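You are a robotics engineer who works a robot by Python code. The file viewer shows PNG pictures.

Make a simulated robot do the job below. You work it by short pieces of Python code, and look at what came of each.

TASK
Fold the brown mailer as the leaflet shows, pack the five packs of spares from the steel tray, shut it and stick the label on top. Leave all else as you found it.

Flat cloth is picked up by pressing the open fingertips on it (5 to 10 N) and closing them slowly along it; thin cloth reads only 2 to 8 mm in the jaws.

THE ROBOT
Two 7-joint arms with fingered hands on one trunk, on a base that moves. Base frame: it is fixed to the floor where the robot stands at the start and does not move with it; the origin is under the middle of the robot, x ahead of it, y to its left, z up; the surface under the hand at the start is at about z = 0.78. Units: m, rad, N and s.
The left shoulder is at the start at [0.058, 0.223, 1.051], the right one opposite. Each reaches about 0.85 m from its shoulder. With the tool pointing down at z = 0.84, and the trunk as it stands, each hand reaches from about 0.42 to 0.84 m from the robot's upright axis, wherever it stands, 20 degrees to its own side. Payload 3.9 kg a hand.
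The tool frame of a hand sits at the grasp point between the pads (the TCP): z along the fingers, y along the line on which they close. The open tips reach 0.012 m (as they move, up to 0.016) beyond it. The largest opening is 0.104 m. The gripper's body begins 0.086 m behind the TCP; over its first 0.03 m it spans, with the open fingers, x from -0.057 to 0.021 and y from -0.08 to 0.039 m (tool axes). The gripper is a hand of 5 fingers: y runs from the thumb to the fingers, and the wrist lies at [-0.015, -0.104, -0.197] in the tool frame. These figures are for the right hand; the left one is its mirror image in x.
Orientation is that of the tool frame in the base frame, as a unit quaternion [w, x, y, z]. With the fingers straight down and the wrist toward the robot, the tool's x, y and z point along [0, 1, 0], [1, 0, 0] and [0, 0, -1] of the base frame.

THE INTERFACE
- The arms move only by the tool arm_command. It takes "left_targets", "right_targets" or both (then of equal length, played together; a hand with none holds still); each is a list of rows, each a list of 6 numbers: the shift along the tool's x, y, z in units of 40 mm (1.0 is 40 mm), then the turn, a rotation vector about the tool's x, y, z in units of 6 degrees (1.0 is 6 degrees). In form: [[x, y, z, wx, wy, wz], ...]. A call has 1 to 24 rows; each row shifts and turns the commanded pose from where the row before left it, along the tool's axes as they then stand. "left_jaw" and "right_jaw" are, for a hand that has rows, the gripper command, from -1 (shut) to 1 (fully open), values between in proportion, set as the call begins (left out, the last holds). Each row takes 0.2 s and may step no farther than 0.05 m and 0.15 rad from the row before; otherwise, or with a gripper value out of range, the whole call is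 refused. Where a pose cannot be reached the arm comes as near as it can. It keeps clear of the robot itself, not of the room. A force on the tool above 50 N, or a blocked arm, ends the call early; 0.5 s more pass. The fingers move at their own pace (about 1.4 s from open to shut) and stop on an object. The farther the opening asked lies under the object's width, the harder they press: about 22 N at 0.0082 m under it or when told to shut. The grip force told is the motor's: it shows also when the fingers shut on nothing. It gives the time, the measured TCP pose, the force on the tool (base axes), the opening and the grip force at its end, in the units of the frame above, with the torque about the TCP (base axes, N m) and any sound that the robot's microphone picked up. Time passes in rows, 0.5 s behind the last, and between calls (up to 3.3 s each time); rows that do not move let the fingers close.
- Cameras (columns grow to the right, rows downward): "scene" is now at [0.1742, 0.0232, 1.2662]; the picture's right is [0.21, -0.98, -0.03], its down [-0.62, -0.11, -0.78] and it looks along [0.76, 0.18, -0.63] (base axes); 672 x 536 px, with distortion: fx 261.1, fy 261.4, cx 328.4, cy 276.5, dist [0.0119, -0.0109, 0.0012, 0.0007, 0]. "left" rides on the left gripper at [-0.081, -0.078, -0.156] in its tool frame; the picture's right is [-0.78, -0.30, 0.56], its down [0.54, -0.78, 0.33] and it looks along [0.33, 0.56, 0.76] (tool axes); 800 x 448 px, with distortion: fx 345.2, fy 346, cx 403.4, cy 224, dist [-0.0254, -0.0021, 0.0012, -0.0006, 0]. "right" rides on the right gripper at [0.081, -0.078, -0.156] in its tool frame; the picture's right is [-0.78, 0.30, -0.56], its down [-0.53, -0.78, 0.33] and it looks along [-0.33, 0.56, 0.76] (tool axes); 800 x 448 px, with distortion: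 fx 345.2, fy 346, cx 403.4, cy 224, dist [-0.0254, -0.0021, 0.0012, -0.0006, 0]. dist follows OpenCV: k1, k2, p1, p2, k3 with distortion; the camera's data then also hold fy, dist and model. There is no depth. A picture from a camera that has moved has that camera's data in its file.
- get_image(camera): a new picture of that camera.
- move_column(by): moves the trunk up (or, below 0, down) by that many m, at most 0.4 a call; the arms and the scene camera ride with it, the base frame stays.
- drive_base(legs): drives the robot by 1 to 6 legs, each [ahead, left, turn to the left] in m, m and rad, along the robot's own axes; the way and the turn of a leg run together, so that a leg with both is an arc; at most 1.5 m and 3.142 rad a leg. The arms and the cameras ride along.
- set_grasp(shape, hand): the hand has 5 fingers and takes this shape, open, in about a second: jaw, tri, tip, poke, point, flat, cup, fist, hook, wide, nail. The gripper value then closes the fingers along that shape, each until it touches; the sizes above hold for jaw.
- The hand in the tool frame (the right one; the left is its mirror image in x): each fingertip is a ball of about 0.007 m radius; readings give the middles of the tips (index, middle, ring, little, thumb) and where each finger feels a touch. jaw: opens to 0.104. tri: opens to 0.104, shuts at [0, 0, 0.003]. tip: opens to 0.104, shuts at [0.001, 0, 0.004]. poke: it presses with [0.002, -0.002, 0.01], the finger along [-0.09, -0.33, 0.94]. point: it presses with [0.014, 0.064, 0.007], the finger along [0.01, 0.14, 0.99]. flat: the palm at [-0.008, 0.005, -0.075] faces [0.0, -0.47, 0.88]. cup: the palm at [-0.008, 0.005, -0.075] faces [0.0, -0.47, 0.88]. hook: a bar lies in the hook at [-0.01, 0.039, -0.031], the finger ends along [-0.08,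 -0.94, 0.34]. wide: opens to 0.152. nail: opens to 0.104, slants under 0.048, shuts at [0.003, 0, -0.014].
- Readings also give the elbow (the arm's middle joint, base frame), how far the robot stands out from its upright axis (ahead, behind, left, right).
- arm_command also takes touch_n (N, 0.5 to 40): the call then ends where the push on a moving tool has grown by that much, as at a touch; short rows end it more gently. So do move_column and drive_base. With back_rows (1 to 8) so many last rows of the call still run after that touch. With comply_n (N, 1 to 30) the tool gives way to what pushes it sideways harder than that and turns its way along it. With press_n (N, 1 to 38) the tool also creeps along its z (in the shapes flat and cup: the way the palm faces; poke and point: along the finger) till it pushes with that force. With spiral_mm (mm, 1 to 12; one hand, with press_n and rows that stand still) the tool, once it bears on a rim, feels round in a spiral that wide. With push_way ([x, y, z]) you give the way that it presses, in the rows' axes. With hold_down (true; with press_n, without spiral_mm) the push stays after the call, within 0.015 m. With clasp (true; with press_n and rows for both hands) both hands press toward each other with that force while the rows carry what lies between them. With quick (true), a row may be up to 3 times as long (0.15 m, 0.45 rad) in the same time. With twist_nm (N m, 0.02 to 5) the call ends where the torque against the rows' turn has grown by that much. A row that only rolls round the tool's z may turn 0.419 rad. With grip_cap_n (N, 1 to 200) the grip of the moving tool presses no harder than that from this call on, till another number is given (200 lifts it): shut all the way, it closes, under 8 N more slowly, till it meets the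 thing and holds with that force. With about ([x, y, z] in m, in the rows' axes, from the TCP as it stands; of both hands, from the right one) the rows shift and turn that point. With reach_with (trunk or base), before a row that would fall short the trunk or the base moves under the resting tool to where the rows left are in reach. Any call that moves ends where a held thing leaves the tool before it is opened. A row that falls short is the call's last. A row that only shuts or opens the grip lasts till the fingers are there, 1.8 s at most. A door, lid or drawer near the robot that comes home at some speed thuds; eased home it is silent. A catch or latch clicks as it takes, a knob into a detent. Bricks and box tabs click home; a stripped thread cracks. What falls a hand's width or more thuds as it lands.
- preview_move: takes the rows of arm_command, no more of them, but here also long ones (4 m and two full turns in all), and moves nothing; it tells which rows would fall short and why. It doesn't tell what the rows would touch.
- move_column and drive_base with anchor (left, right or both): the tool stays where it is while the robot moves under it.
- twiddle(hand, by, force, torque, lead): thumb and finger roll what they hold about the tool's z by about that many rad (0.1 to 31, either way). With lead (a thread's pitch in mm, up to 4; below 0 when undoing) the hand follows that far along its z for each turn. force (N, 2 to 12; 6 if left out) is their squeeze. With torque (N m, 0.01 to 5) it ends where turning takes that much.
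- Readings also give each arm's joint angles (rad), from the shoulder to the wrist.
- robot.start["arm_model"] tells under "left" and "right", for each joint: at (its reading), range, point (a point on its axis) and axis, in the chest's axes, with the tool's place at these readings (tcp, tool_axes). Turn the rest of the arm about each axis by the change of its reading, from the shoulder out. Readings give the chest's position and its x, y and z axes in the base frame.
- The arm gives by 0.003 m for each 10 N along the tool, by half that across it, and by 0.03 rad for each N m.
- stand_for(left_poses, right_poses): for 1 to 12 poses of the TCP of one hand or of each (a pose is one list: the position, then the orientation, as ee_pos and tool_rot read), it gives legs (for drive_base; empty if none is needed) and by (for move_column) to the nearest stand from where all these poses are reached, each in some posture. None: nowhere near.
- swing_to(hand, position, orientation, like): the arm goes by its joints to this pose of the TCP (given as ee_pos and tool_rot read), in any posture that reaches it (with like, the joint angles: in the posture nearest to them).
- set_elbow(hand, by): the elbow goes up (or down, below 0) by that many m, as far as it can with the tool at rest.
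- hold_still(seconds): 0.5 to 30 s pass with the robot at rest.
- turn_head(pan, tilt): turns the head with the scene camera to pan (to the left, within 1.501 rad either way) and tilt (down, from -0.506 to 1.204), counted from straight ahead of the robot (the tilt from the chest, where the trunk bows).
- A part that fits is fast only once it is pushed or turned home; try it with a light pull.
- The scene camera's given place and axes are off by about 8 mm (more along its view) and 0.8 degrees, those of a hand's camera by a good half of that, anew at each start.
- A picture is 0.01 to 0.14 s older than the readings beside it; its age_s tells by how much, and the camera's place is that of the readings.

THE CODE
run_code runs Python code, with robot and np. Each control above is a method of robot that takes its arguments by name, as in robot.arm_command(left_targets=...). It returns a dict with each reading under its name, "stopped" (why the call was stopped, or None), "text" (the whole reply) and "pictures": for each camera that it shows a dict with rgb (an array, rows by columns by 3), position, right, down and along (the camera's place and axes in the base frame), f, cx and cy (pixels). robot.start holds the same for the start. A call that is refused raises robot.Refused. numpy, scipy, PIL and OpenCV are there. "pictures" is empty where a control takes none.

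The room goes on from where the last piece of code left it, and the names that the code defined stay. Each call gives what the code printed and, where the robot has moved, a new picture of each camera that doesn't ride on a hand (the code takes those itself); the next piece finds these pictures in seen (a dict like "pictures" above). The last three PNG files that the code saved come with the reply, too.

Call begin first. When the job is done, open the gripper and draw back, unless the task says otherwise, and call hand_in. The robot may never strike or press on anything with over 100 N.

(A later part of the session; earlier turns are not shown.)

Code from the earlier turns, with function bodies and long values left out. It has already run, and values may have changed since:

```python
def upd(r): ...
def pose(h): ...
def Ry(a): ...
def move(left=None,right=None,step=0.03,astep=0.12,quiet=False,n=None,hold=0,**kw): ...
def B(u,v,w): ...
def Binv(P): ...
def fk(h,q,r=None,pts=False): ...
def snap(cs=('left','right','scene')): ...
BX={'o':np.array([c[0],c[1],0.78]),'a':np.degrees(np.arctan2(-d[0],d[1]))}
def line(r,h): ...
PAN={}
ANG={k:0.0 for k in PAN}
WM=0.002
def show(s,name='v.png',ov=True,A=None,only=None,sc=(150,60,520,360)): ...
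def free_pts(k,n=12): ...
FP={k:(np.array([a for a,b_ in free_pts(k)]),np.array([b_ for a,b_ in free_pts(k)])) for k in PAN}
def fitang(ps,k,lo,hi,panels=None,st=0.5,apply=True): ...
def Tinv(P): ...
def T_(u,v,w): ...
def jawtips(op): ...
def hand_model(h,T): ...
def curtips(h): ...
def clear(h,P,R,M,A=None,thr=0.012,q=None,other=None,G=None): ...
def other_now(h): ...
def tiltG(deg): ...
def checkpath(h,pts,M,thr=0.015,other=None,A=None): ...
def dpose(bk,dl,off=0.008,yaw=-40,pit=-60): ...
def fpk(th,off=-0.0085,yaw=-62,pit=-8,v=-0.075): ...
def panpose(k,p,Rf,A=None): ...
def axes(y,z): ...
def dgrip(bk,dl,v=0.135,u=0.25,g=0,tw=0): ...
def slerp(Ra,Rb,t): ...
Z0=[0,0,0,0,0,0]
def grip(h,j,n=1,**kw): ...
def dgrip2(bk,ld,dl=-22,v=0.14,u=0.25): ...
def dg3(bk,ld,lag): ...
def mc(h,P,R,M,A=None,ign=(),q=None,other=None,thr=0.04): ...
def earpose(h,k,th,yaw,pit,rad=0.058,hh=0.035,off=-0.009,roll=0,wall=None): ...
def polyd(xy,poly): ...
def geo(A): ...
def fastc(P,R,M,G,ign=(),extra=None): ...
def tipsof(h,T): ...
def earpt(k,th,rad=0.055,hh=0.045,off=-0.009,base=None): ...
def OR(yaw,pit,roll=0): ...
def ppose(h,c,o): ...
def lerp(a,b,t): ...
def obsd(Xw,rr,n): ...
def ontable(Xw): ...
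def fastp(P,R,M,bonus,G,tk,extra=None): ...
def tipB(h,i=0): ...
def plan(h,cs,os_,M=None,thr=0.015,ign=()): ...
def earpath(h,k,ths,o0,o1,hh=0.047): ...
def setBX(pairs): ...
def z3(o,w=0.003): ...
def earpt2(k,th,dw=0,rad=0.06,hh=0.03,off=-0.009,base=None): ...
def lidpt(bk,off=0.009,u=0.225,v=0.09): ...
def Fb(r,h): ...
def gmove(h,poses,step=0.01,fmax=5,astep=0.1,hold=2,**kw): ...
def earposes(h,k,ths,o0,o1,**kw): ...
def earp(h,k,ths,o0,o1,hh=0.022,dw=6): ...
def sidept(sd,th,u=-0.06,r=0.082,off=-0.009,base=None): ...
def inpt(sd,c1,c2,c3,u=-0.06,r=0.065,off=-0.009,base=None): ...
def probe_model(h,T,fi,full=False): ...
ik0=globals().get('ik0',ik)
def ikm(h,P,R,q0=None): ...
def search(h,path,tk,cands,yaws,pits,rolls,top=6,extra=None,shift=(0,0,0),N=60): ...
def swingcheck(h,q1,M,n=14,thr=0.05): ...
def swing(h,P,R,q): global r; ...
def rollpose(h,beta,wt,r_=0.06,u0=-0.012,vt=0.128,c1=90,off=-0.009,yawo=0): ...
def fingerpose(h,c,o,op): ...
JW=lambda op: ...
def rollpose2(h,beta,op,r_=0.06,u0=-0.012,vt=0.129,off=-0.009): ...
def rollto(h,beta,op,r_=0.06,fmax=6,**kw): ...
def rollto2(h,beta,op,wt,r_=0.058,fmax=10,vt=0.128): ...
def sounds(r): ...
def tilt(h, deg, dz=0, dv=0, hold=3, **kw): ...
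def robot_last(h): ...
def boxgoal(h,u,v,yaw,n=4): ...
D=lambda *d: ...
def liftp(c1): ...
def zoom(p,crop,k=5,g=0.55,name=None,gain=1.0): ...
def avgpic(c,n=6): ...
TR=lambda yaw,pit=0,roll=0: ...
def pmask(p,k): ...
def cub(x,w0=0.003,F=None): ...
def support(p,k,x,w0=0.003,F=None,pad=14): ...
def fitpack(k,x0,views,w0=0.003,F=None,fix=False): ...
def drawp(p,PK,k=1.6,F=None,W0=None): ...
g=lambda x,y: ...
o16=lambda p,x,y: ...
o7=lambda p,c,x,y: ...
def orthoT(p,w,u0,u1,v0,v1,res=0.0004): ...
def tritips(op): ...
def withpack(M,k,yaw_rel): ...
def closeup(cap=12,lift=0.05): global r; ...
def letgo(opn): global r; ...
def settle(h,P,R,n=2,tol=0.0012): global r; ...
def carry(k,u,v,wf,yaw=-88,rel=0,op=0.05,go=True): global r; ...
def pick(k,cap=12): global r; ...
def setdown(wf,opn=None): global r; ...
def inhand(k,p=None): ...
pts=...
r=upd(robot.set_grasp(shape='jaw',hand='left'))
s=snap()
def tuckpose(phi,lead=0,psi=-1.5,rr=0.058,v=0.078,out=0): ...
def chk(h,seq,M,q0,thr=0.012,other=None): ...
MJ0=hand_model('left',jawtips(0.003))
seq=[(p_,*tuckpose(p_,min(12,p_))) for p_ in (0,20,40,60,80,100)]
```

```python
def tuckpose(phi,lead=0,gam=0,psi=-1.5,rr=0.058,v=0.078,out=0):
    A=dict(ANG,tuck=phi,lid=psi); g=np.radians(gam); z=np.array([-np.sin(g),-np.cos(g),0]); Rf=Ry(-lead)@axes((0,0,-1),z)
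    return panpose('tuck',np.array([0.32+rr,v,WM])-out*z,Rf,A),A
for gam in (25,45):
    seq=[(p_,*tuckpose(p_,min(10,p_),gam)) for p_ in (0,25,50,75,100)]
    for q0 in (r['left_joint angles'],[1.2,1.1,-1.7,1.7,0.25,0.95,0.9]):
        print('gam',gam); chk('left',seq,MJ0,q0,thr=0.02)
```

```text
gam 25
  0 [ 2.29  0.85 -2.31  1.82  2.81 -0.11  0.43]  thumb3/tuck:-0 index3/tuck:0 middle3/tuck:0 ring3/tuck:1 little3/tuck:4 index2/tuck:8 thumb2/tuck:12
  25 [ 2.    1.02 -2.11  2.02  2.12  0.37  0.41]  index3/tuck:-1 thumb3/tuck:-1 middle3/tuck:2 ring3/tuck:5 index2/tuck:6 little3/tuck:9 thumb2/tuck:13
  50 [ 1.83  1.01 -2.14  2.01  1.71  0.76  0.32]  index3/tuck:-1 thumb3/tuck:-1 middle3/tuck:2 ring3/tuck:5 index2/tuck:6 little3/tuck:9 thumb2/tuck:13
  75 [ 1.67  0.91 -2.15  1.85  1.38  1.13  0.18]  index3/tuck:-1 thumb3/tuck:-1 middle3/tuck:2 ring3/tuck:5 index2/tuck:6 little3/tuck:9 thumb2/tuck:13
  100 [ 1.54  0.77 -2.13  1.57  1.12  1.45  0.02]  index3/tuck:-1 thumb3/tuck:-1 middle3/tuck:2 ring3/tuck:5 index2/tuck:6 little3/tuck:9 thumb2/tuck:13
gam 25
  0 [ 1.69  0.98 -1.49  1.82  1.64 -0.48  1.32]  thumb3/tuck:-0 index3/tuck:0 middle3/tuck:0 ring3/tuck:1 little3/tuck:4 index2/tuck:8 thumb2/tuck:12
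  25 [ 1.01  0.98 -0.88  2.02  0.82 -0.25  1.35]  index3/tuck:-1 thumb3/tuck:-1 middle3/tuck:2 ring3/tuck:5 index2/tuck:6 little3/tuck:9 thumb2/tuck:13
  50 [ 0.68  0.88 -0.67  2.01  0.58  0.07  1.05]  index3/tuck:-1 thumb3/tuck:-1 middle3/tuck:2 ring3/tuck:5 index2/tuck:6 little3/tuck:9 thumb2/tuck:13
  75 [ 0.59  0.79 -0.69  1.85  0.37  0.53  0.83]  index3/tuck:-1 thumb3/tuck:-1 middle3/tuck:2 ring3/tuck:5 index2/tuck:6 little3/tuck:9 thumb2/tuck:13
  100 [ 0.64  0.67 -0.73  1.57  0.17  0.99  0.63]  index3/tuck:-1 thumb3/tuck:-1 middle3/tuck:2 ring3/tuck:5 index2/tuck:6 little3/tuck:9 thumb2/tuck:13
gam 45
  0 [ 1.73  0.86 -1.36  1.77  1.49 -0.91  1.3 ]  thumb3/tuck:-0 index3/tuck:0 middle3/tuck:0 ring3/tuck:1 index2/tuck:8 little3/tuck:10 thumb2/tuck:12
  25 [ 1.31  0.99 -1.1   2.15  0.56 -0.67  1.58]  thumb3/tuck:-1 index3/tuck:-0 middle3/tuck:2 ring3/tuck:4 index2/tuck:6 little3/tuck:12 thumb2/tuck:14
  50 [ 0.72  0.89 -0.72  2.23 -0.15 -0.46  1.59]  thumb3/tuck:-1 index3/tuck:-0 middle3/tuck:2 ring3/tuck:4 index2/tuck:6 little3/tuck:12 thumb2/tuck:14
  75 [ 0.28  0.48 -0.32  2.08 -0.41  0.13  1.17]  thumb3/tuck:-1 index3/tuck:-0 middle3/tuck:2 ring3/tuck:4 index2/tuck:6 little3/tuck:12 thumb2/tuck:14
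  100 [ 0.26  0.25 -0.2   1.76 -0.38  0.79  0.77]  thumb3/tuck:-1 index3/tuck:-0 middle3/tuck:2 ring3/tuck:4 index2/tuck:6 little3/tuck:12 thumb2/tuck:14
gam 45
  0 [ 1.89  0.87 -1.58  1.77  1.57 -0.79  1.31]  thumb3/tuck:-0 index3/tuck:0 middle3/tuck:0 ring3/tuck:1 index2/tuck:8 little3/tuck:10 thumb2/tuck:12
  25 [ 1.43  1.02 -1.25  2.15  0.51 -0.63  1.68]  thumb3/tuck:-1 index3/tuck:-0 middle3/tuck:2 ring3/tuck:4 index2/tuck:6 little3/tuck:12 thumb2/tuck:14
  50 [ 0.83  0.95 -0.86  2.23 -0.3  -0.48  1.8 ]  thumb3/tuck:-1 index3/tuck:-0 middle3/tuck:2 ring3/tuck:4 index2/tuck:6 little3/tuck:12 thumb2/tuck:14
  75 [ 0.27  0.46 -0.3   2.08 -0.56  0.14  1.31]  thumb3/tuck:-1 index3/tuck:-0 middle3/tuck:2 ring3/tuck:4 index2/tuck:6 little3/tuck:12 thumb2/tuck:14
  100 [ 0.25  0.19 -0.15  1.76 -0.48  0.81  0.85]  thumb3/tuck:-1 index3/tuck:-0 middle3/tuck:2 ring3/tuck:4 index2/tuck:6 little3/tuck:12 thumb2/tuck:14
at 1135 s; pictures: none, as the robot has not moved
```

```python
def Dpose(h,psi,xt=0.112,s_=0.045,d=0.022,dlt=0.002,out=0,back=0,roll=0,phi=92,tuck=62,bk=90):
    sv=1 if h=='left' else -1
    A=dict(ANG,back=bk,lid=psi,dL=phi,dR=phi,tuck=tuck)
    T=np.array([0.17+xt,sv*(0.107+0.00115+0.008-dlt),WM+s_]); F=np.array([0.17+xt,sv*(0.107-d),WM-0.00115-0.007])
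    y=F-T; Dd=np.linalg.norm(y); op=Dd-0.0155; y/=Dd
    z=np.cross(y,[1,0,0]); z*=np.sign(-sv*z[1]); Rf=axes(y,z)@Ry(sv*roll)
    tp=tipsof(h,jawtips(op)); mid=np.array([0,(tp[0,1]+tp[4,1])/2,(tp[0,2]+tp[4,2])/2])
    p=(T+F)/2-Rf@mid+np.array([0,sv*out,-back])
    return panpose('lid',p,Rf,A),A,op
op=Dpose('left',0)[2]; print(op); MD={h:hand_model(h,jawtips(op)) for h in ('left','right')}
for roll in (0,-20):
  for q0 in ([1.45,1.0,-1.44,1.83,2.3,-0.5,0.2],[1.2,1.1,-1.7,1.7,0.25,0.95,0.9]):
    print('D roll',roll); chk('left',[(p_,*Dpose('left',p_,0.115-p_*0.0002,roll=roll*p_/57)[:2]) for p_ in (0,20,40,57)],MD['left'],q0,thr=0.015)
print('T'); seq=[(p_,*tuckpose(p_,12,p_*0.25)) for p_ in (0,25,50,75,100)]
chk('left',seq,MJ0,[1.2,1.1,-1.7,1.7,0.25,0.95,0.9],thr=0.02)
```

```text
0.045118850203546425
D roll 0
  0 [ 1.1   0.82 -1.12  1.34  2.83 -0.94 -0.08]  middle3/lid:-1 index3/lid:-1 thumb3/dL:-1 ring3/lid:2 little3/lid:9 little3/dL:10 index2/lid:12
  20 [ 0.95  0.87 -1.    1.48  2.81 -0.91 -0.43]  middle3/lid:-1 index3/lid:-1 thumb3/dL:-1 ring3/lid:2 little3/lid:9 little3/dL:10 index2/lid:12
  40 [ 0.8   0.87 -0.88  1.55  2.78 -0.93 -0.81]  middle3/lid:-1 index3/lid:-1 thumb3/dL:-1 ring3/lid:2 little3/lid:9 little3/dL:10 index2/lid:12
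  57 [ 0.69  0.84 -0.8   1.55  2.74 -0.99 -1.13]  middle3/lid:-1 index3/lid:-1 thumb3/dL:-1 ring3/lid:2 thumb3/sL:8 thumb3/oL:9 little3/lid:9
D roll 0
  0 [ 1.66  0.81 -2.05  1.34  0.47  0.97  2.57]  middle3/lid:-1 index3/lid:-1 thumb3/dL:-1 ring3/lid:2 little3/lid:9 little3/dL:10 index2/lid:12
  20 [ 1.57  0.9  -1.95  1.48  0.43  0.93  2.18]  middle3/lid:-1 index3/lid:-1 thumb3/dL:-1 ring3/lid:2 little3/lid:9 little3/dL:10 index2/lid:12
  40 [ 1.46  0.95 -1.86  1.55  0.39  0.94  1.79]  middle3/lid:-1 index3/lid:-1 thumb3/dL:-1 ring3/lid:2 little3/lid:9 little3/dL:10 index2/lid:12
  57 [ 1.35  0.96 -1.8   1.55  0.35  0.98  1.46]  middle3/lid:-1 index3/lid:-1 thumb3/dL:-1 ring3/lid:2 thumb3/sL:8 thumb3/oL:9 little3/lid:9
D roll -20
  0 [ 1.1   0.82 -1.12  1.34  2.83 -0.94 -0.08]  middle3/lid:-1 index3/lid:-1 thumb3/dL:-1 ring3/lid:2 little3/lid:9 little3/dL:10 index2/lid:12
  20 [ 0.89  0.8  -0.92  1.41  2.83 -1.   -0.42]  middle3/lid:-2 thumb3/dL:-1 index3/lid:-0 ring3/lid:0 little3/lid:6 little3/dL:10 index2/lid:13
  40 [ 0.78  0.72 -0.83  1.35  2.83 -1.17 -0.75]  middle3/lid:-2 ring3/lid:-1 thumb3/dL:-1 index3/lid:-0 little3/lid:4 little3/dL:12 ring2/lid:13
  57 [ 0.77  0.64 -0.8   1.21  2.79 -1.38 -1.01]  ring3/lid:-3 middle3/lid:-3 thumb3/dL:-1 index3/lid:0 little3/lid:1 thumb3/oL:7 thumb3/sL:7
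D roll -20
  0 [ 1.66  0.81 -2.05  1.34  0.47  0.97  2.57]  middle3/lid:-1 index3/lid:-1 thumb3/dL:-1 ring3/lid:2 little3/lid:9 little3/dL:10 index2/lid:12
  20 [ 1.51  0.86 -1.93  1.41  0.49  1.04  2.19]  middle3/lid:-2 thumb3/dL:-1 index3/lid:-0 ring3/lid:0 little3/lid:6 little3/dL:10 index2/lid:13
  40 [ 1.38  0.83 -1.86  1.35  0.46  1.21  1.88]  middle3/lid:-2 ring3/lid:-1 thumb3/dL:-1 index3/lid:-0 little3/lid:4 little3/dL:12 ring2/lid:13
  57 [ 1.31  0.75 -1.82  1.21  0.39  1.39  1.67]  ring3/lid:-3 middle3/lid:-3 thumb3/dL:-1 index3/lid:0 little3/lid:1 thumb3/oL:7 thumb3/sL:7
T
  0 [ 1.51  1.   -1.58  1.8   1.09  0.23  1.82]  index3/tuck:-1 thumb3/tuck:-0 middle3/tuck:2 index2/tuck:6 ring3/tuck:7 little3/tuck:11 thumb2/tuck:12
  25 [ 1.3   1.01 -1.41  1.84  1.06  0.37  1.33]  index3/tuck:-1 thumb3/tuck:-0 middle3/tuck:2 index2/tuck:6 ring3/tuck:6 little3/tuck:11 thumb2/tuck:12
  50 [ 1.15  1.   -1.33  1.83  0.96  0.58  0.93]  index3/tuck:-1 thumb3/tuck:-1 middle3/tuck:2 index2/tuck:6 ring3/tuck:6 little3/tuck:11 thumb2/tuck:12
  75 [ 1.03  0.93 -1.29  1.75  0.79  0.84  0.59]  index3/tuck:-1 thumb3/tuck:-1 middle3/tuck:2 index2/tuck:6 ring3/tuck:6 little3/tuck:10 thumb2/tuck:13
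  100 [ 0.97  0.82 -1.26  1.55  0.6   1.14  0.3 ]  index3/tuck:-1 thumb3/tuck:-1 middle3/tuck:2 index2/tuck:6 ring3/tuck:6 little3/tuck:10 thumb2/tuck:13
at 1135 s; pictures: none, as the robot has not moved
```

```python
Rl,Rr=OR(-88,-3),OR(88,-3)
pl_=[(B(-0.012,0.1135,0.135),Rl)]; pr_=[(B(-0.012,-0.1135,0.135),Rr)]
checkpath('left',pl_,MJ0,other=other_now('right')); checkpath('right',pr_,hand_model('right',jawtips(0.003)))
r=upd(robot.arm_command(left_targets=[Z0]*6,right_targets=[Z0]*6,left_jaw=JW(0.003),right_jaw=JW(0.003)))
r=move(left=pl_,right=pr_,step=0.035,quiet=True,hold=1)
print(settle('left',*pl_[0]),settle('right',*pr_[0]),r['left_opening'],r['right_opening'])
for h,sv,R in (('left',1,Rl),('right',-1,Rr)):
    r=gmove(h,[(B(-0.012,sv*0.1135,0.118),R),(B(-0.012,sv*0.1135,0.098),R)],fmax=3,step=0.004); line(r,h)
```

```text
path checked, 0 remarks; end q [ 1.51  0.88 -1.42  1.79  1.92 -1.06 -0.7 ]
path checked, 0 remarks; end q [ 1.99  0.74 -2.08  1.72 -0.74  0.79  2.12]
[-0.0004 -0.0025 -0.0012] [-0.0022 -0.0012 -0.0027] 0.0029 0.0027
stop stopped in row 12 (left hand): the force on the tool changed by as much as was asked; the commanded pose now lies on the row's line, as far along as the tool got idx [-0.0165  0.1049  0.1013] thb [-0.012  0.125  0.101] Fbox [1.1 0.9 1.6] touch [1, 4] []
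l tcp [-0.0107  0.1146  0.1047] idx [-0.0165  0.1049  0.1013] thb [-0.0116  0.1255  0.1015] F [1.1 0.9 1.6] STOP {'left_touch': [None, [0.0108, 0.0026, 0.0087], None, None, [0.0003, -0.0061, 0.0072]], 'stops so far': '1, the hardest at 52 N'}
stop stopped in row 10 (right hand): the force on the tool changed by as much as was asked; the commanded pose now lies on the row's line, as far along as the tool got idx [-0.018  -0.1049  0.1013] thb [-0.012 -0.123  0.102] Fbox [ 0.7 -0.3  1.1] touch [4] []
r tcp [-0.0119 -0.1136  0.1052] idx [-0.018  -0.1049  0.1013] thb [-0.0124 -0.1233  0.1017] F [ 0.7 -0.3  1.1] STOP {'right_touch': [None, None, None, None, [-0.0003, -0.0062, 0.0083]], 'stops so far': '1, the hardest at 52 N'}
at 1153 s; pictures: scene
```

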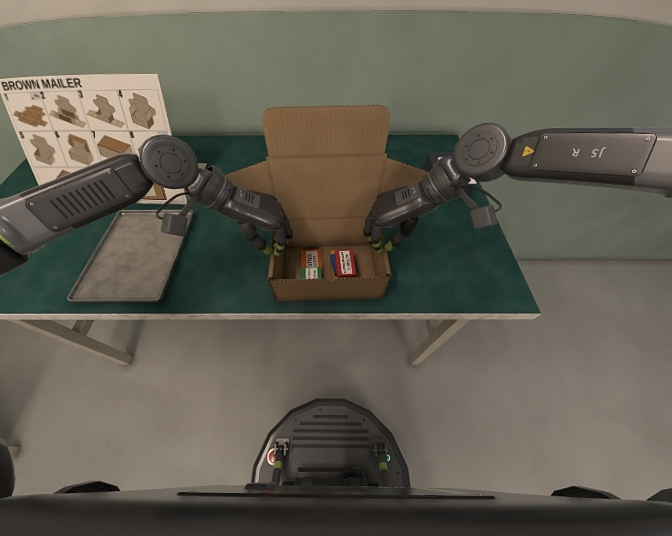

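```python
r=upd(robot.arm_command(left_targets=[Z0]*6,press_n=5)); line(r,'left'); print(sounds(r))
r=upd(robot.arm_command(right_targets=[Z0]*7,press_n=9,hold_down=True)); line(r,'right'); print(sounds(r))
r=move(left=[(B(-0.012,0.1135,0.13),Rl)],step=0.005,quiet=True,hold=2); print(sounds(r))
r=move(left=[(B(-0.07,0.26,0.22),OR(-70,-10))],step=0.035,quiet=True); print(sounds(r))
(Pt,Rt),A=tuckpose(0,12,0,out=0.12)
Ps,Rs=B(-0.02,0.27,0.30),tuckpose(40,0,0)[0][1]
q,e1,e2=ik0('left',Ps,Rs,np.array([1.3,1.1,-1.5,1.8,1.0,0.6,1.3])); print(q.round(2),e1)
swingcheck('left',q,MJ0)
```

```text
l tcp [-0.0117  0.115   0.104 ] idx [-0.0166  0.1049  0.1007] thb [-0.0123  0.1247  0.1006] F [-0.2  0.2  3.5]  {'left_touch': [[-0.0056, 0.0033, 0.0067], [0.0108, 0.0036, 0.0076], None, None, [0.0, -0.0061, 0.0068]], 'stops so far': '1, the hardest at 52 N'}
[]
r tcp [-0.0121 -0.1128  0.1027] idx [-0.018  -0.1041  0.0996] thb [-0.0118 -0.123   0.099 ] F [-0.1 -1.8  6.3]  {'right_still pressing with': 9, 'right_touch': [[0.0063, 0.0027, 0.006], [-0.0116, 0.0029, 0.0062], [-0.027, 0.0045, 0.0059], None, [0.0001, -0.0065, 0.0057]], 'stops so far': '1, the hardest at 52 N'}
[]
[]
[]
[ 1.3   1.49 -1.55  1.81  0.68  0.94  1.83] 3.2320034589485462e-06
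0.0 [0.03 0.26 0.22] 
0.08 [0.06 0.26 0.22] 
0.15 [0.1  0.27 0.22] 
0.23 [0.13 0.28 0.22] 
0.31 [0.15 0.29 0.23] 
0.38 [0.18 0.3  0.24] 
0.46 [0.19 0.3  0.26] 
0.54 [0.2  0.31 0.27] 
0.62 [0.19 0.31 0.28] 
0.69 [0.18 0.3  0.29] 
0.77 [0.17 0.29 0.3 ] 
0.85 [0.15 0.28 0.31] 
0.92 [0.12 0.28 0.31] 
1.0 [0.08 0.27 0.3 ]
at 1160 s; pictures: scene
```

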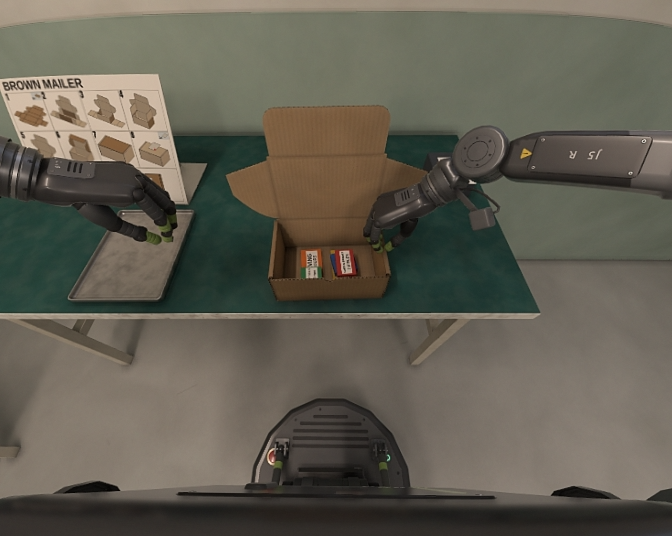

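```python
r=swing('left',Ps,Rs,q); line(r,'right')
pts=[tuckpose(0,12,0,out=0.13)[0],tuckpose(0,12,0,out=0.05)[0]]
MJ3=hand_model('left',jawtips(0.03))
checkpath('left',pts+[tuckpose(0,12,0)[0]],MJ3,other=other_now('right'))
r=move(left=pts,step=0.03,quiet=True,left_jaw=JW(0.03),hold=2); print(settle('left',*pts[-1]),np.round(r['left_joint angles'],2))
s=snap(); show(s,'v.png',sc=(150,60,520,360)); line(r,'right')
```

```text
Traceback (most recent call last):
  File "code227", line 2, in <module>
    r=swing('left',Ps,Rs,q); line(r,'right')
  File "code139", line 12, in swing
    r=robot.swing_to(hand=h,position=[float(x) for x in P],orientation=[float(x) for x in R2q(R)],like=[float(x) for x in q]); upd(r); print(r['stopped'],np.round(r[h+'_joint angles'],2)); return r
Refused: it found no way there; nothing moved
at 1160 s; pictures: scene
```

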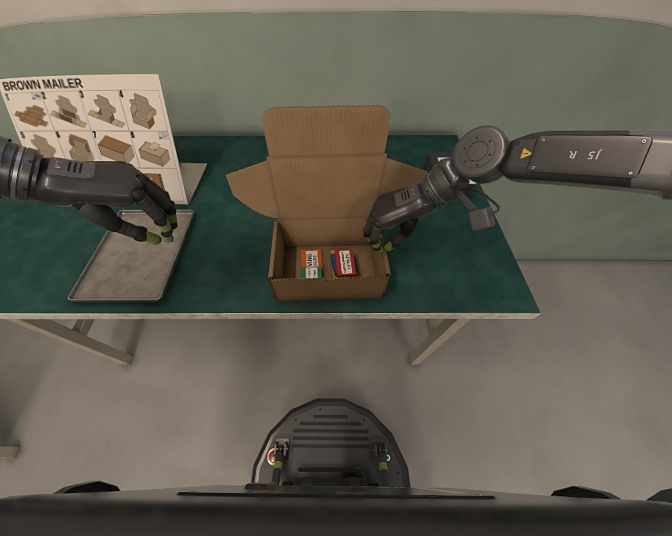

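```python
print(np.round(r['left_joint angles'],2))
cands=[(B(-0.10,0.32,0.22),OR(-45,-68,-12),[0.8,1.8,-2.1,2,0.9,1.55,0.1]),(B(-0.06,0.30,0.25),OR(-70,-50,0),[1.3,1.5,-1.7,1.8,0.3,1.2,1.0]),(B(-0.06,0.28,0.22),OR(-80,-20,0),[2.0,1.4,-2.1,2.0,-0.6,1.0,1.9])]
for P,R,q0 in cands:
    q,e1,e2=ik0('left',P,R,np.array(q0,float)); print(q.round(2),round(e1,4))
    qs=np.array(r['left_joint angles']); bad=[clear('left',*fk('left',qs+(q-qs)*t)[:2],MJ0,q=qs+(q-qs)*t,thr=0.045,other=other_now('right')) for t in np.linspace(0,1,14)]
    print([b for b in bad if b])
    if not any(bad):
        try:
            r=swing('left',P,R,q); break
        except robot.Refused as e: print('refused',e)
line(r,'right')
```

```text
[ 1.48  1.46 -1.18  2.05  2.13 -1.09 -0.66]
[ 0.96  1.9  -1.61  2.19  1.03  0.96  0.42] 0.0
[]
None [ 0.95  1.9  -1.59  2.21  1.04  0.96  0.4 ]
r tcp [-0.0114 -0.1128  0.1029] idx [-0.0173 -0.1041  0.0998] thb [-0.0115 -0.1225  0.0999] F [ 0.6 -3.1  8.4]  {'right_still pressing with': 9, 'right_touch': [[0.0059, 0.0029, 0.0058], [-0.011, 0.0038, 0.0062], [-0.0279, 0.0044, 0.0062], None, [-0.0005, -0.0055, 0.0058]], 'stops so far': '1, the hardest at 52 N'}
at 1164 s; pictures: scene
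```

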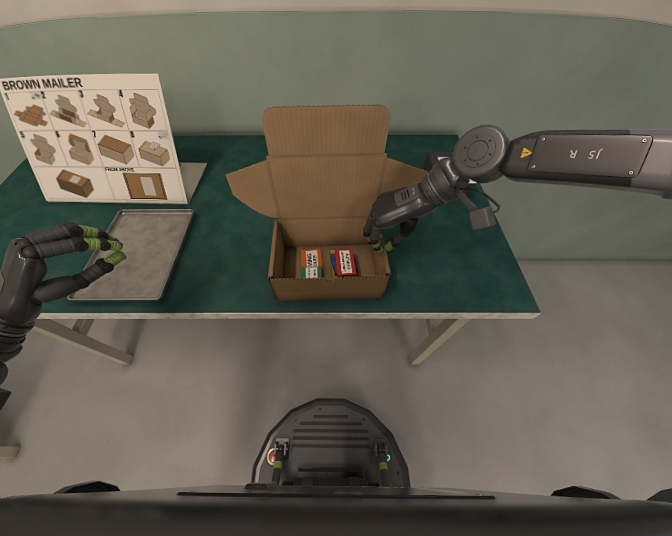

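```python
pts=[(Ps,Rs),tuckpose(0,12,0,out=0.13)[0],tuckpose(0,12,0,out=0.05)[0]]
MJ3=hand_model('left',jawtips(0.03))
checkpath('left',pts+[tuckpose(0,12,0)[0]],MJ3,other=other_now('right'))
r=move(left=pts,step=0.03,quiet=True,left_jaw=JW(0.03),hold=2); print(settle('left',*pts[-1]),np.round(r['left_joint angles'],2))
s=snap(); show(s,'v.png',sc=(150,60,520,360)); line(r,'right')
```

```text
18 [0.089 0.111 0.304]  index3/tuck:14 thumb3/tuck:14
  19 [0.089 0.095 0.304]  index3/tuck:12 thumb3/tuck:13
  20 [0.089 0.078 0.304]  index3/tuck:12 thumb3/tuck:13
path checked, 3 remarks; end q [ 1.27  0.98 -1.26  1.81  0.37  0.12  2.44]
[-0.0005 -0.0002 -0.0004] [ 1.28  1.09 -1.28  1.79  0.27  0.24  2.58]
r tcp [-0.011  -0.1127  0.1028] idx [-0.0169 -0.1039  0.0997] thb [-0.0111 -0.1224  0.0998] F [-0.8 -3.   9.1]  {'right_still pressing with': 9, 'right_touch': [[0.0059, 0.0035, 0.006], [-0.0108, 0.0022, 0.0051], [-0.0303, 0.0044, 0.0058], None, [0.0002, -0.0065, 0.006]], 'stops so far': '1, the hardest at 52 N'}
at 1170 s; pictures: scene, s_v.png, v.png
```

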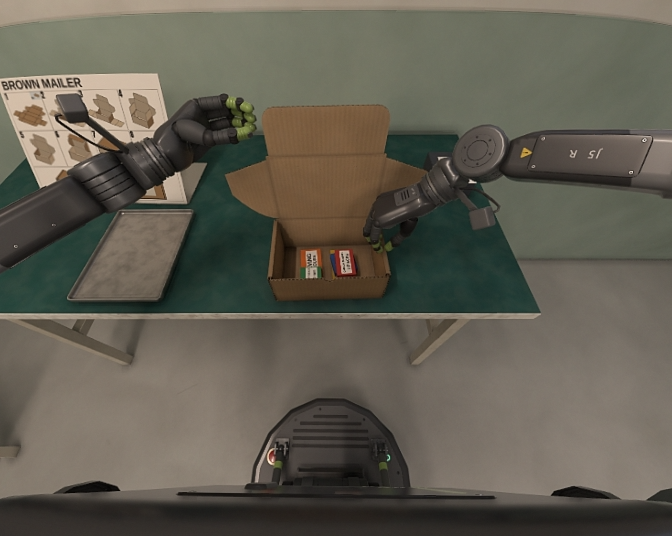

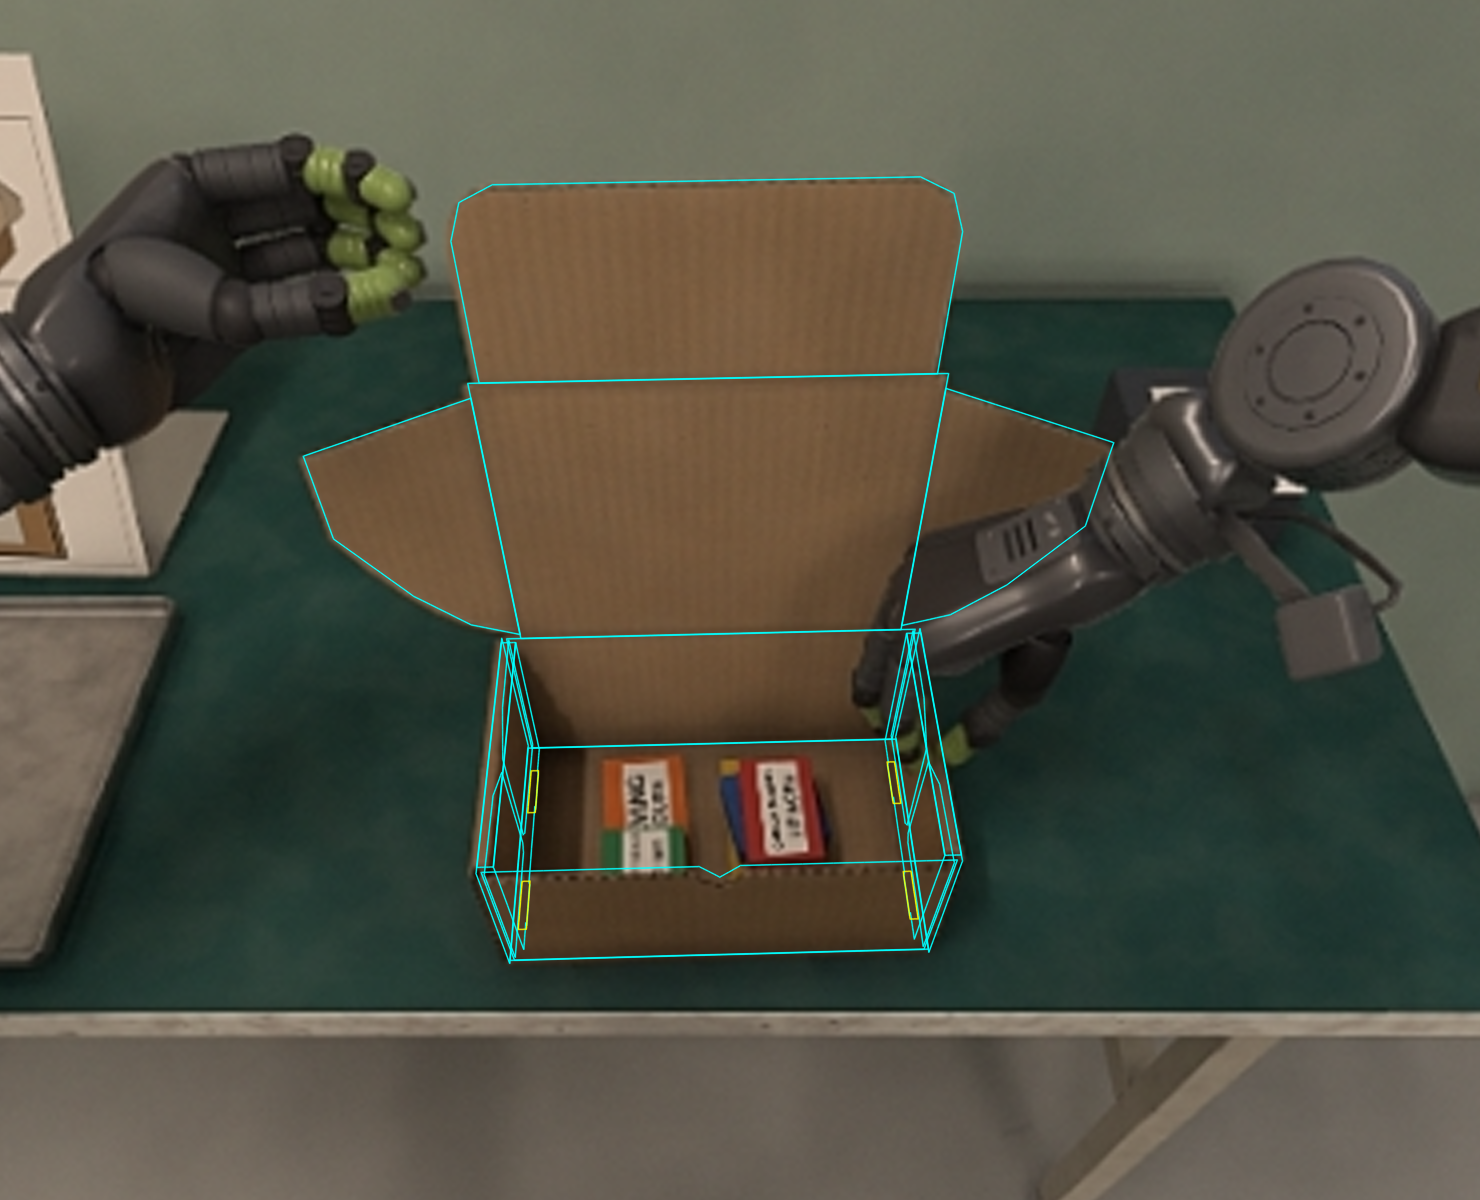

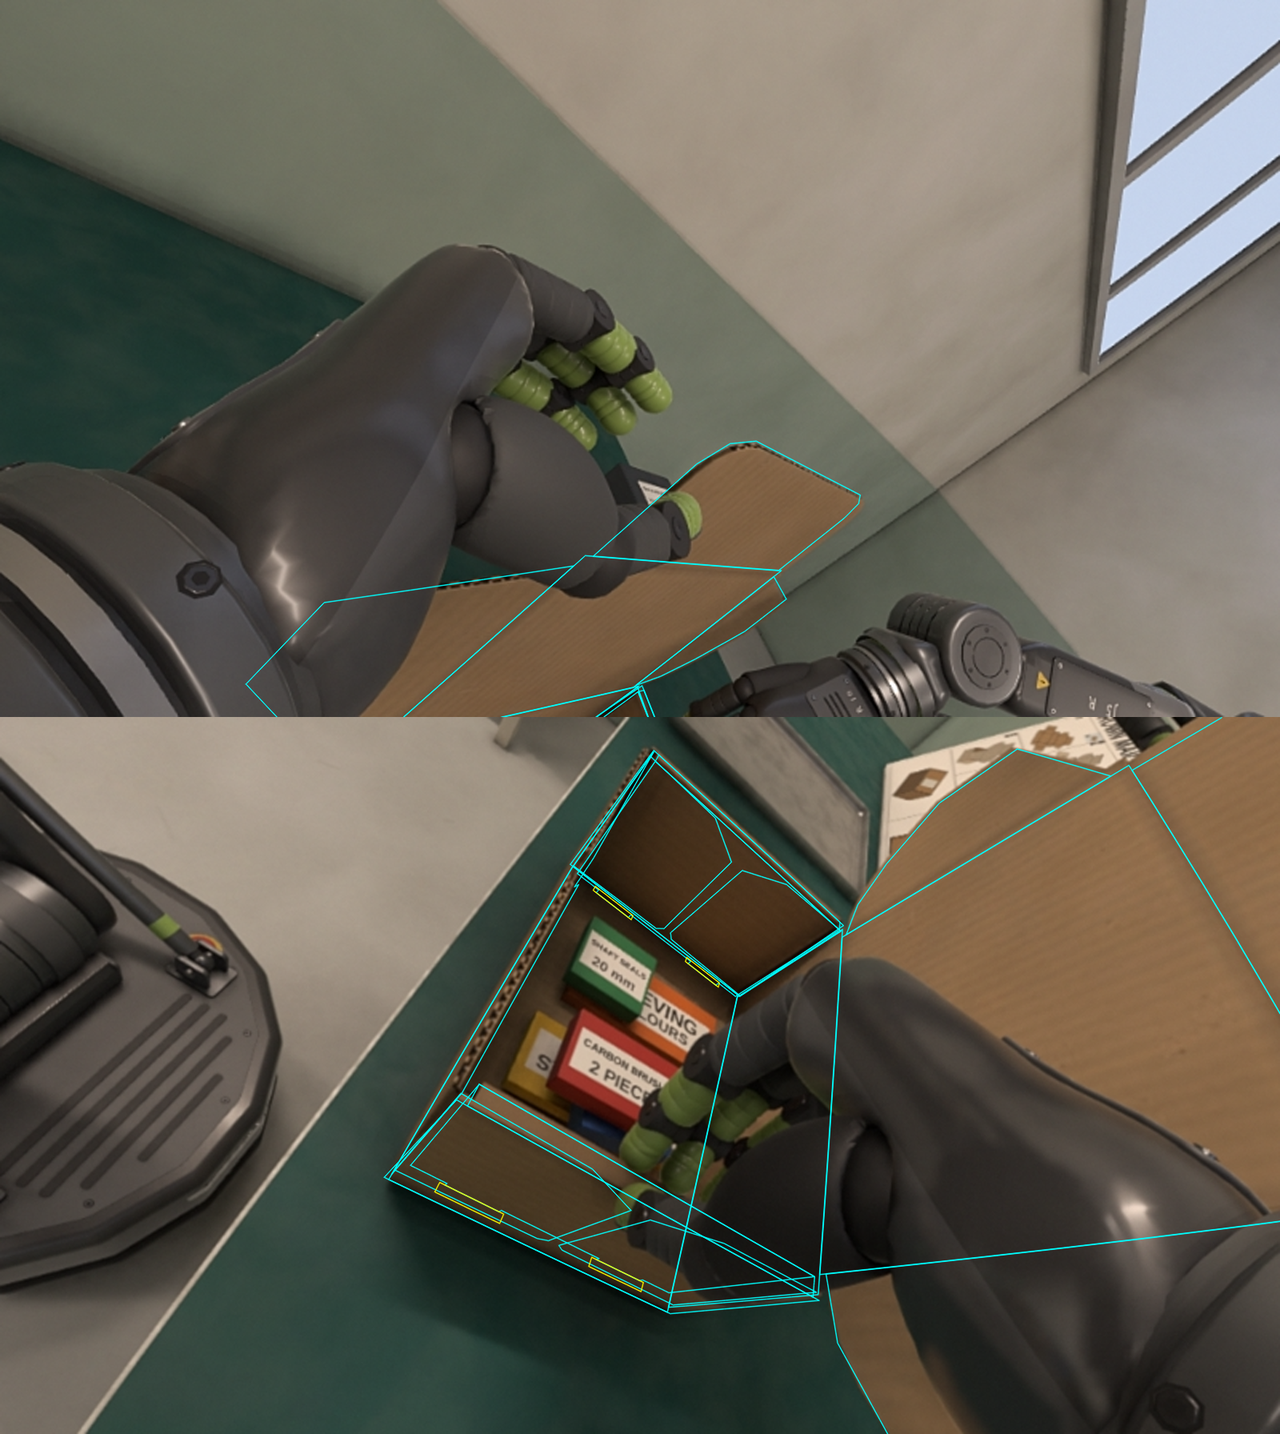

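```python
print(clear('right',*pose('right'),hand_model('right',curtips('right')),dict(ANG,tuck=105,lid=3),thr=0.03))
r=gmove('left',[tuckpose(0,12,0,v=0.079)[0]],fmax=3,step=0.012)
r=grip('left',-1,n=4,grip_cap_n=200); print(r['left_opening'],r['left_finger_force'])
def tuckto(ph,**kw):
    global r
    r=gmove('left',[tuckpose(p_,12,p_*0.25,v=0.079,**kw)[0] for p_ in ph],fmax=9,step=0.01,astep=0.08); print(r['left_opening'],r['left_wrist_torque'],np.round(r['left_joint angles'],2)); line(r,'right')
tuckto((12,25,38,50))
ANG['tuck']=50
s=snap(); show(s,'v.png',sc=(150,60,520,360))
```

```text
thumb3/sR:-4 thumb3/oR:-4 middle3/sR:-3 middle3/iR:-3 index3/sR:-2 index3/iR:-2 ring3/sR:-2
ok  idx [0.1107 0.076  0.3127] thb [0.067 0.076 0.3  ] Fbox [0.  0.6 0. ] touch [] []
l tcp [0.0913 0.0784 0.3014] idx [0.0952 0.075  0.3136] thb [0.0834 0.0753 0.3019] F [-0.3  0.   0. ]  {'left_touch': [[-0.0105, 0.0028, 0.0033], [0.0104, -0.0009, 0.0025], [0.0256, -0.0037, 0.0006], None, [-0.0008, -0.0018, 0.0027]], 'stops so far': '1, the hardest at 52 N'}
None None [[-0.0105, 0.0028, 0.0033], [0.0104, -0.0009, 0.0025], [0.0256, -0.0037, 0.0006], None, [-0.0008, -0.0018, 0.0027]]
0.0002 22.1
ok  idx [0.0425 0.0766 0.3074] thb [0.037 0.079 0.293] Fbox [-1.8  1.3  6.1] touch [0, 1, 4] []
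0.0002 [-0.12, 0.15, 0.03] [ 0.65  0.79 -0.59  1.87 -0.04  0.36  1.74]
r tcp [-0.0109 -0.1115  0.1022] idx [-0.0165 -0.1031  0.0987] thb [-0.011  -0.1211  0.0992] F [0.8 0.1 8.4]  {'right_still pressing with': 9, 'right_touch': [[0.0054, 0.0031, 0.0064], [-0.0126, 0.0042, 0.0058], [-0.029, 0.0038, 0.0058], None, [0.0006, -0.0055, 0.0063]], 'stops so far': '1, the hardest at 52 N'}
at 1178 s; pictures: scene, s_v.png, v.png
```

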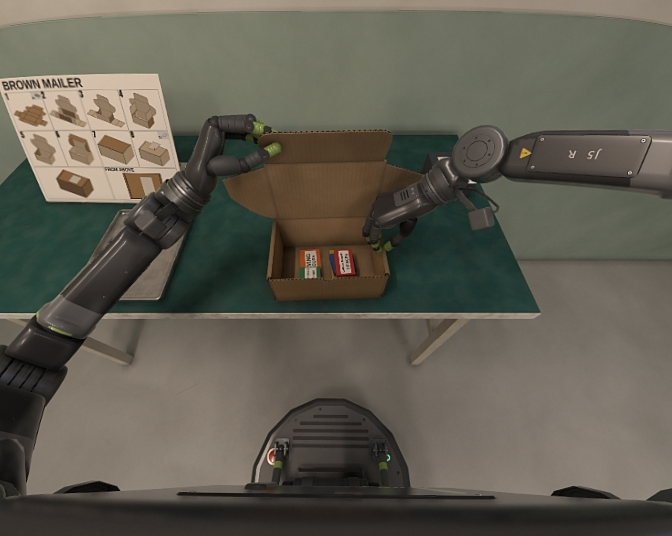

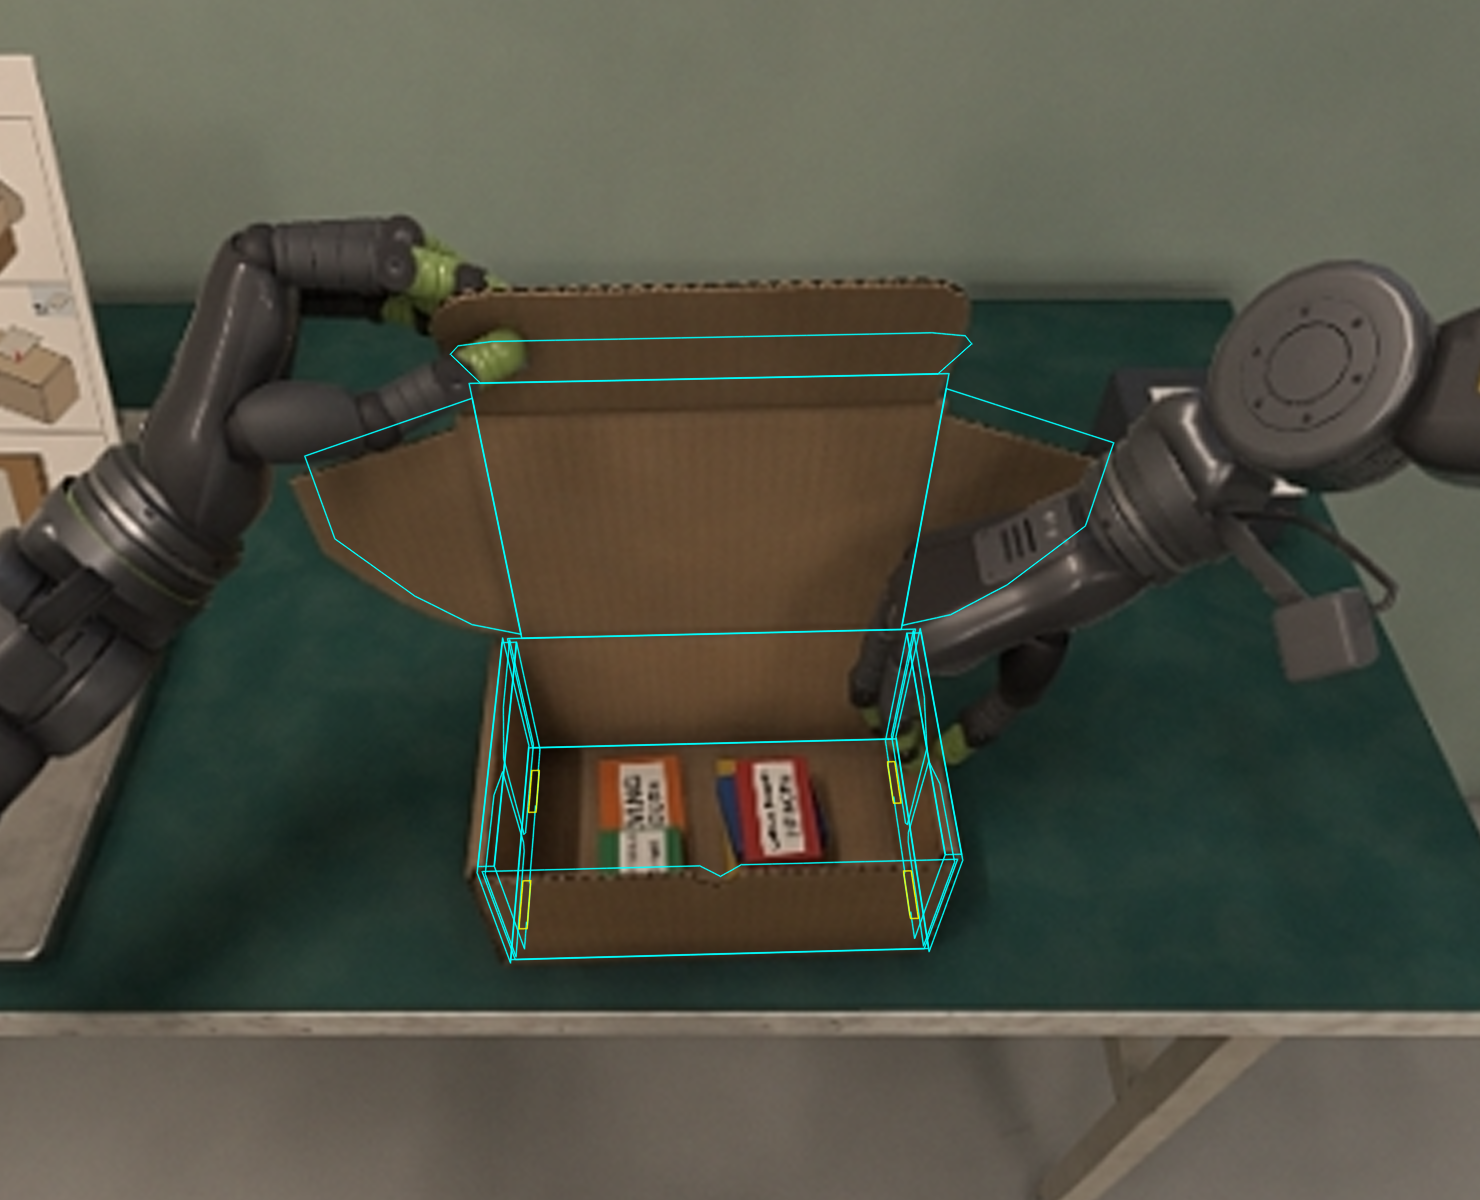

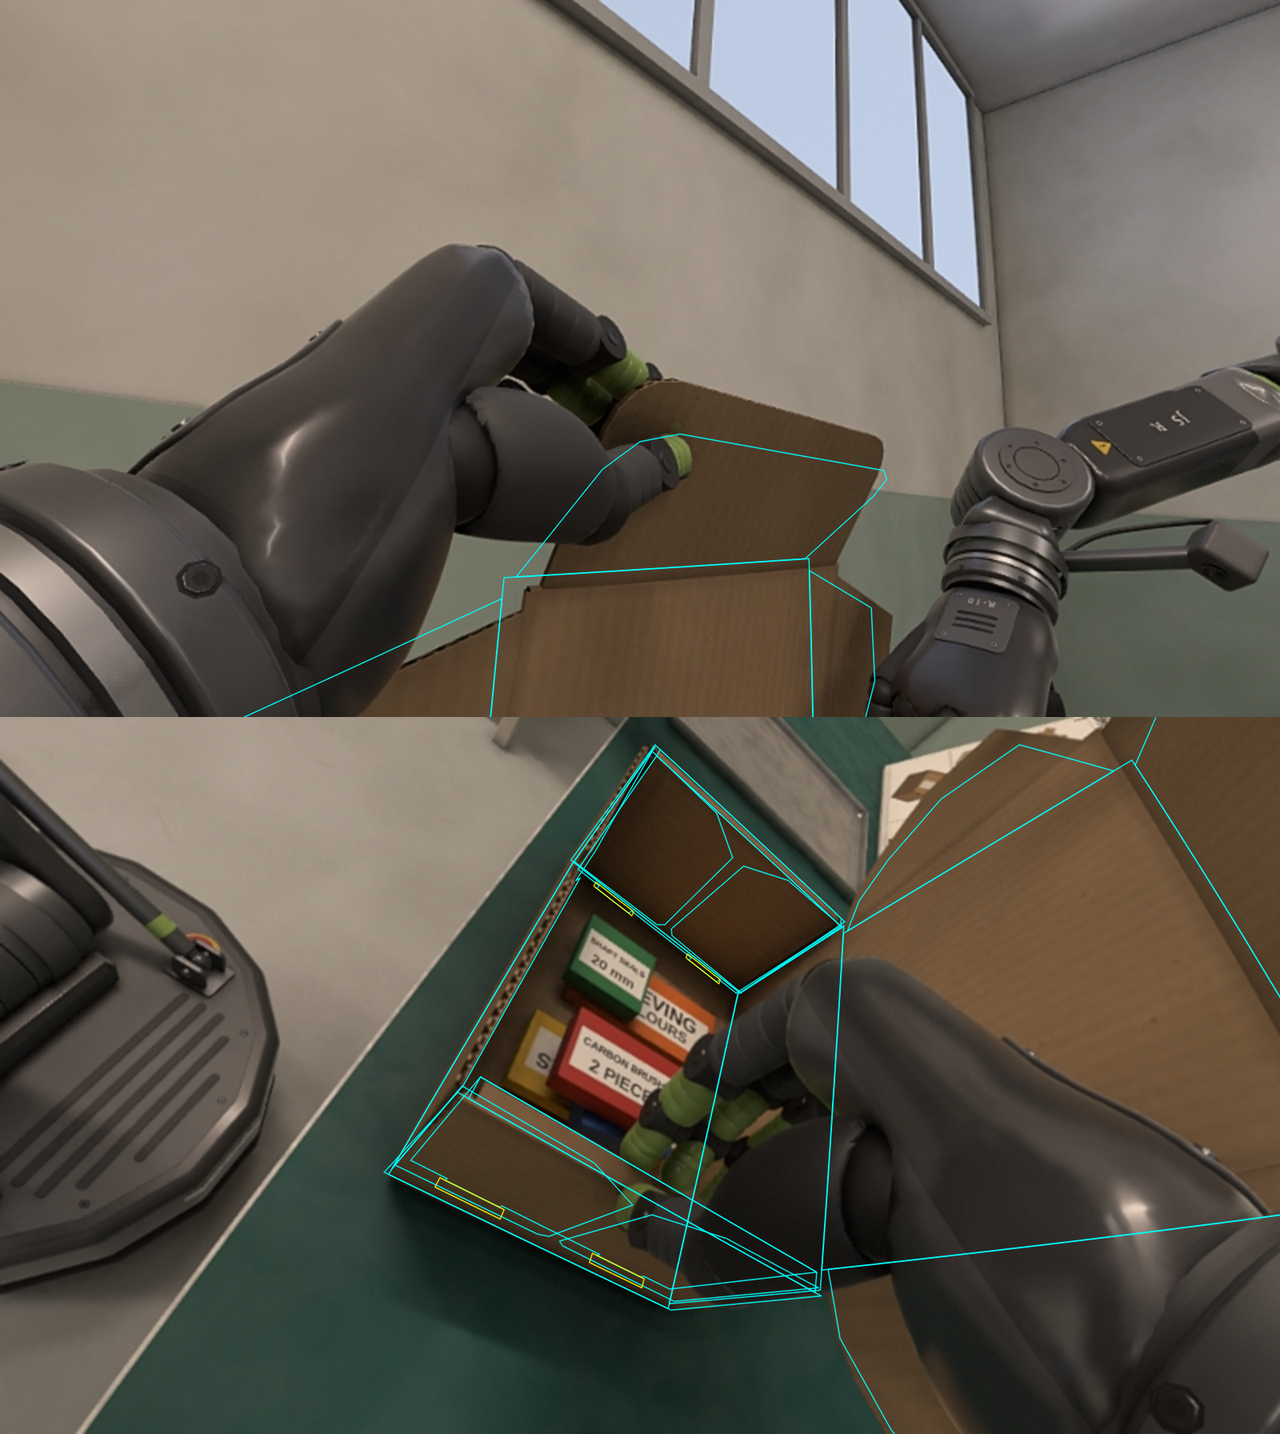

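```python
print(Binv(pose('left')[0]).round(4),Binv(tuckpose(50,12,12.5,v=0.079)[0][0]).round(4))
BX['o']=B(0,0.002,0)
ANG['back']=89.5
for i in range(2):
    fitang(s,'lid',-3,14,['lid','dL','dR']); fitang(s,'tuck',15,55,['tuck'])
show(s,'v.png',sc=(150,60,520,360))
```

```text
[0.0415 0.0825 0.2941] [0.0434 0.079  0.2858]
lid -> 5.0 score 63.4 median 31.8
tuck -> 55.0 score 0.5 median 0.2
lid -> 5.0 score 63.4 median 31.8
tuck -> 55.0 score 0.5 median 0.2
at 1178 s; pictures: s_v.png, v.png
```

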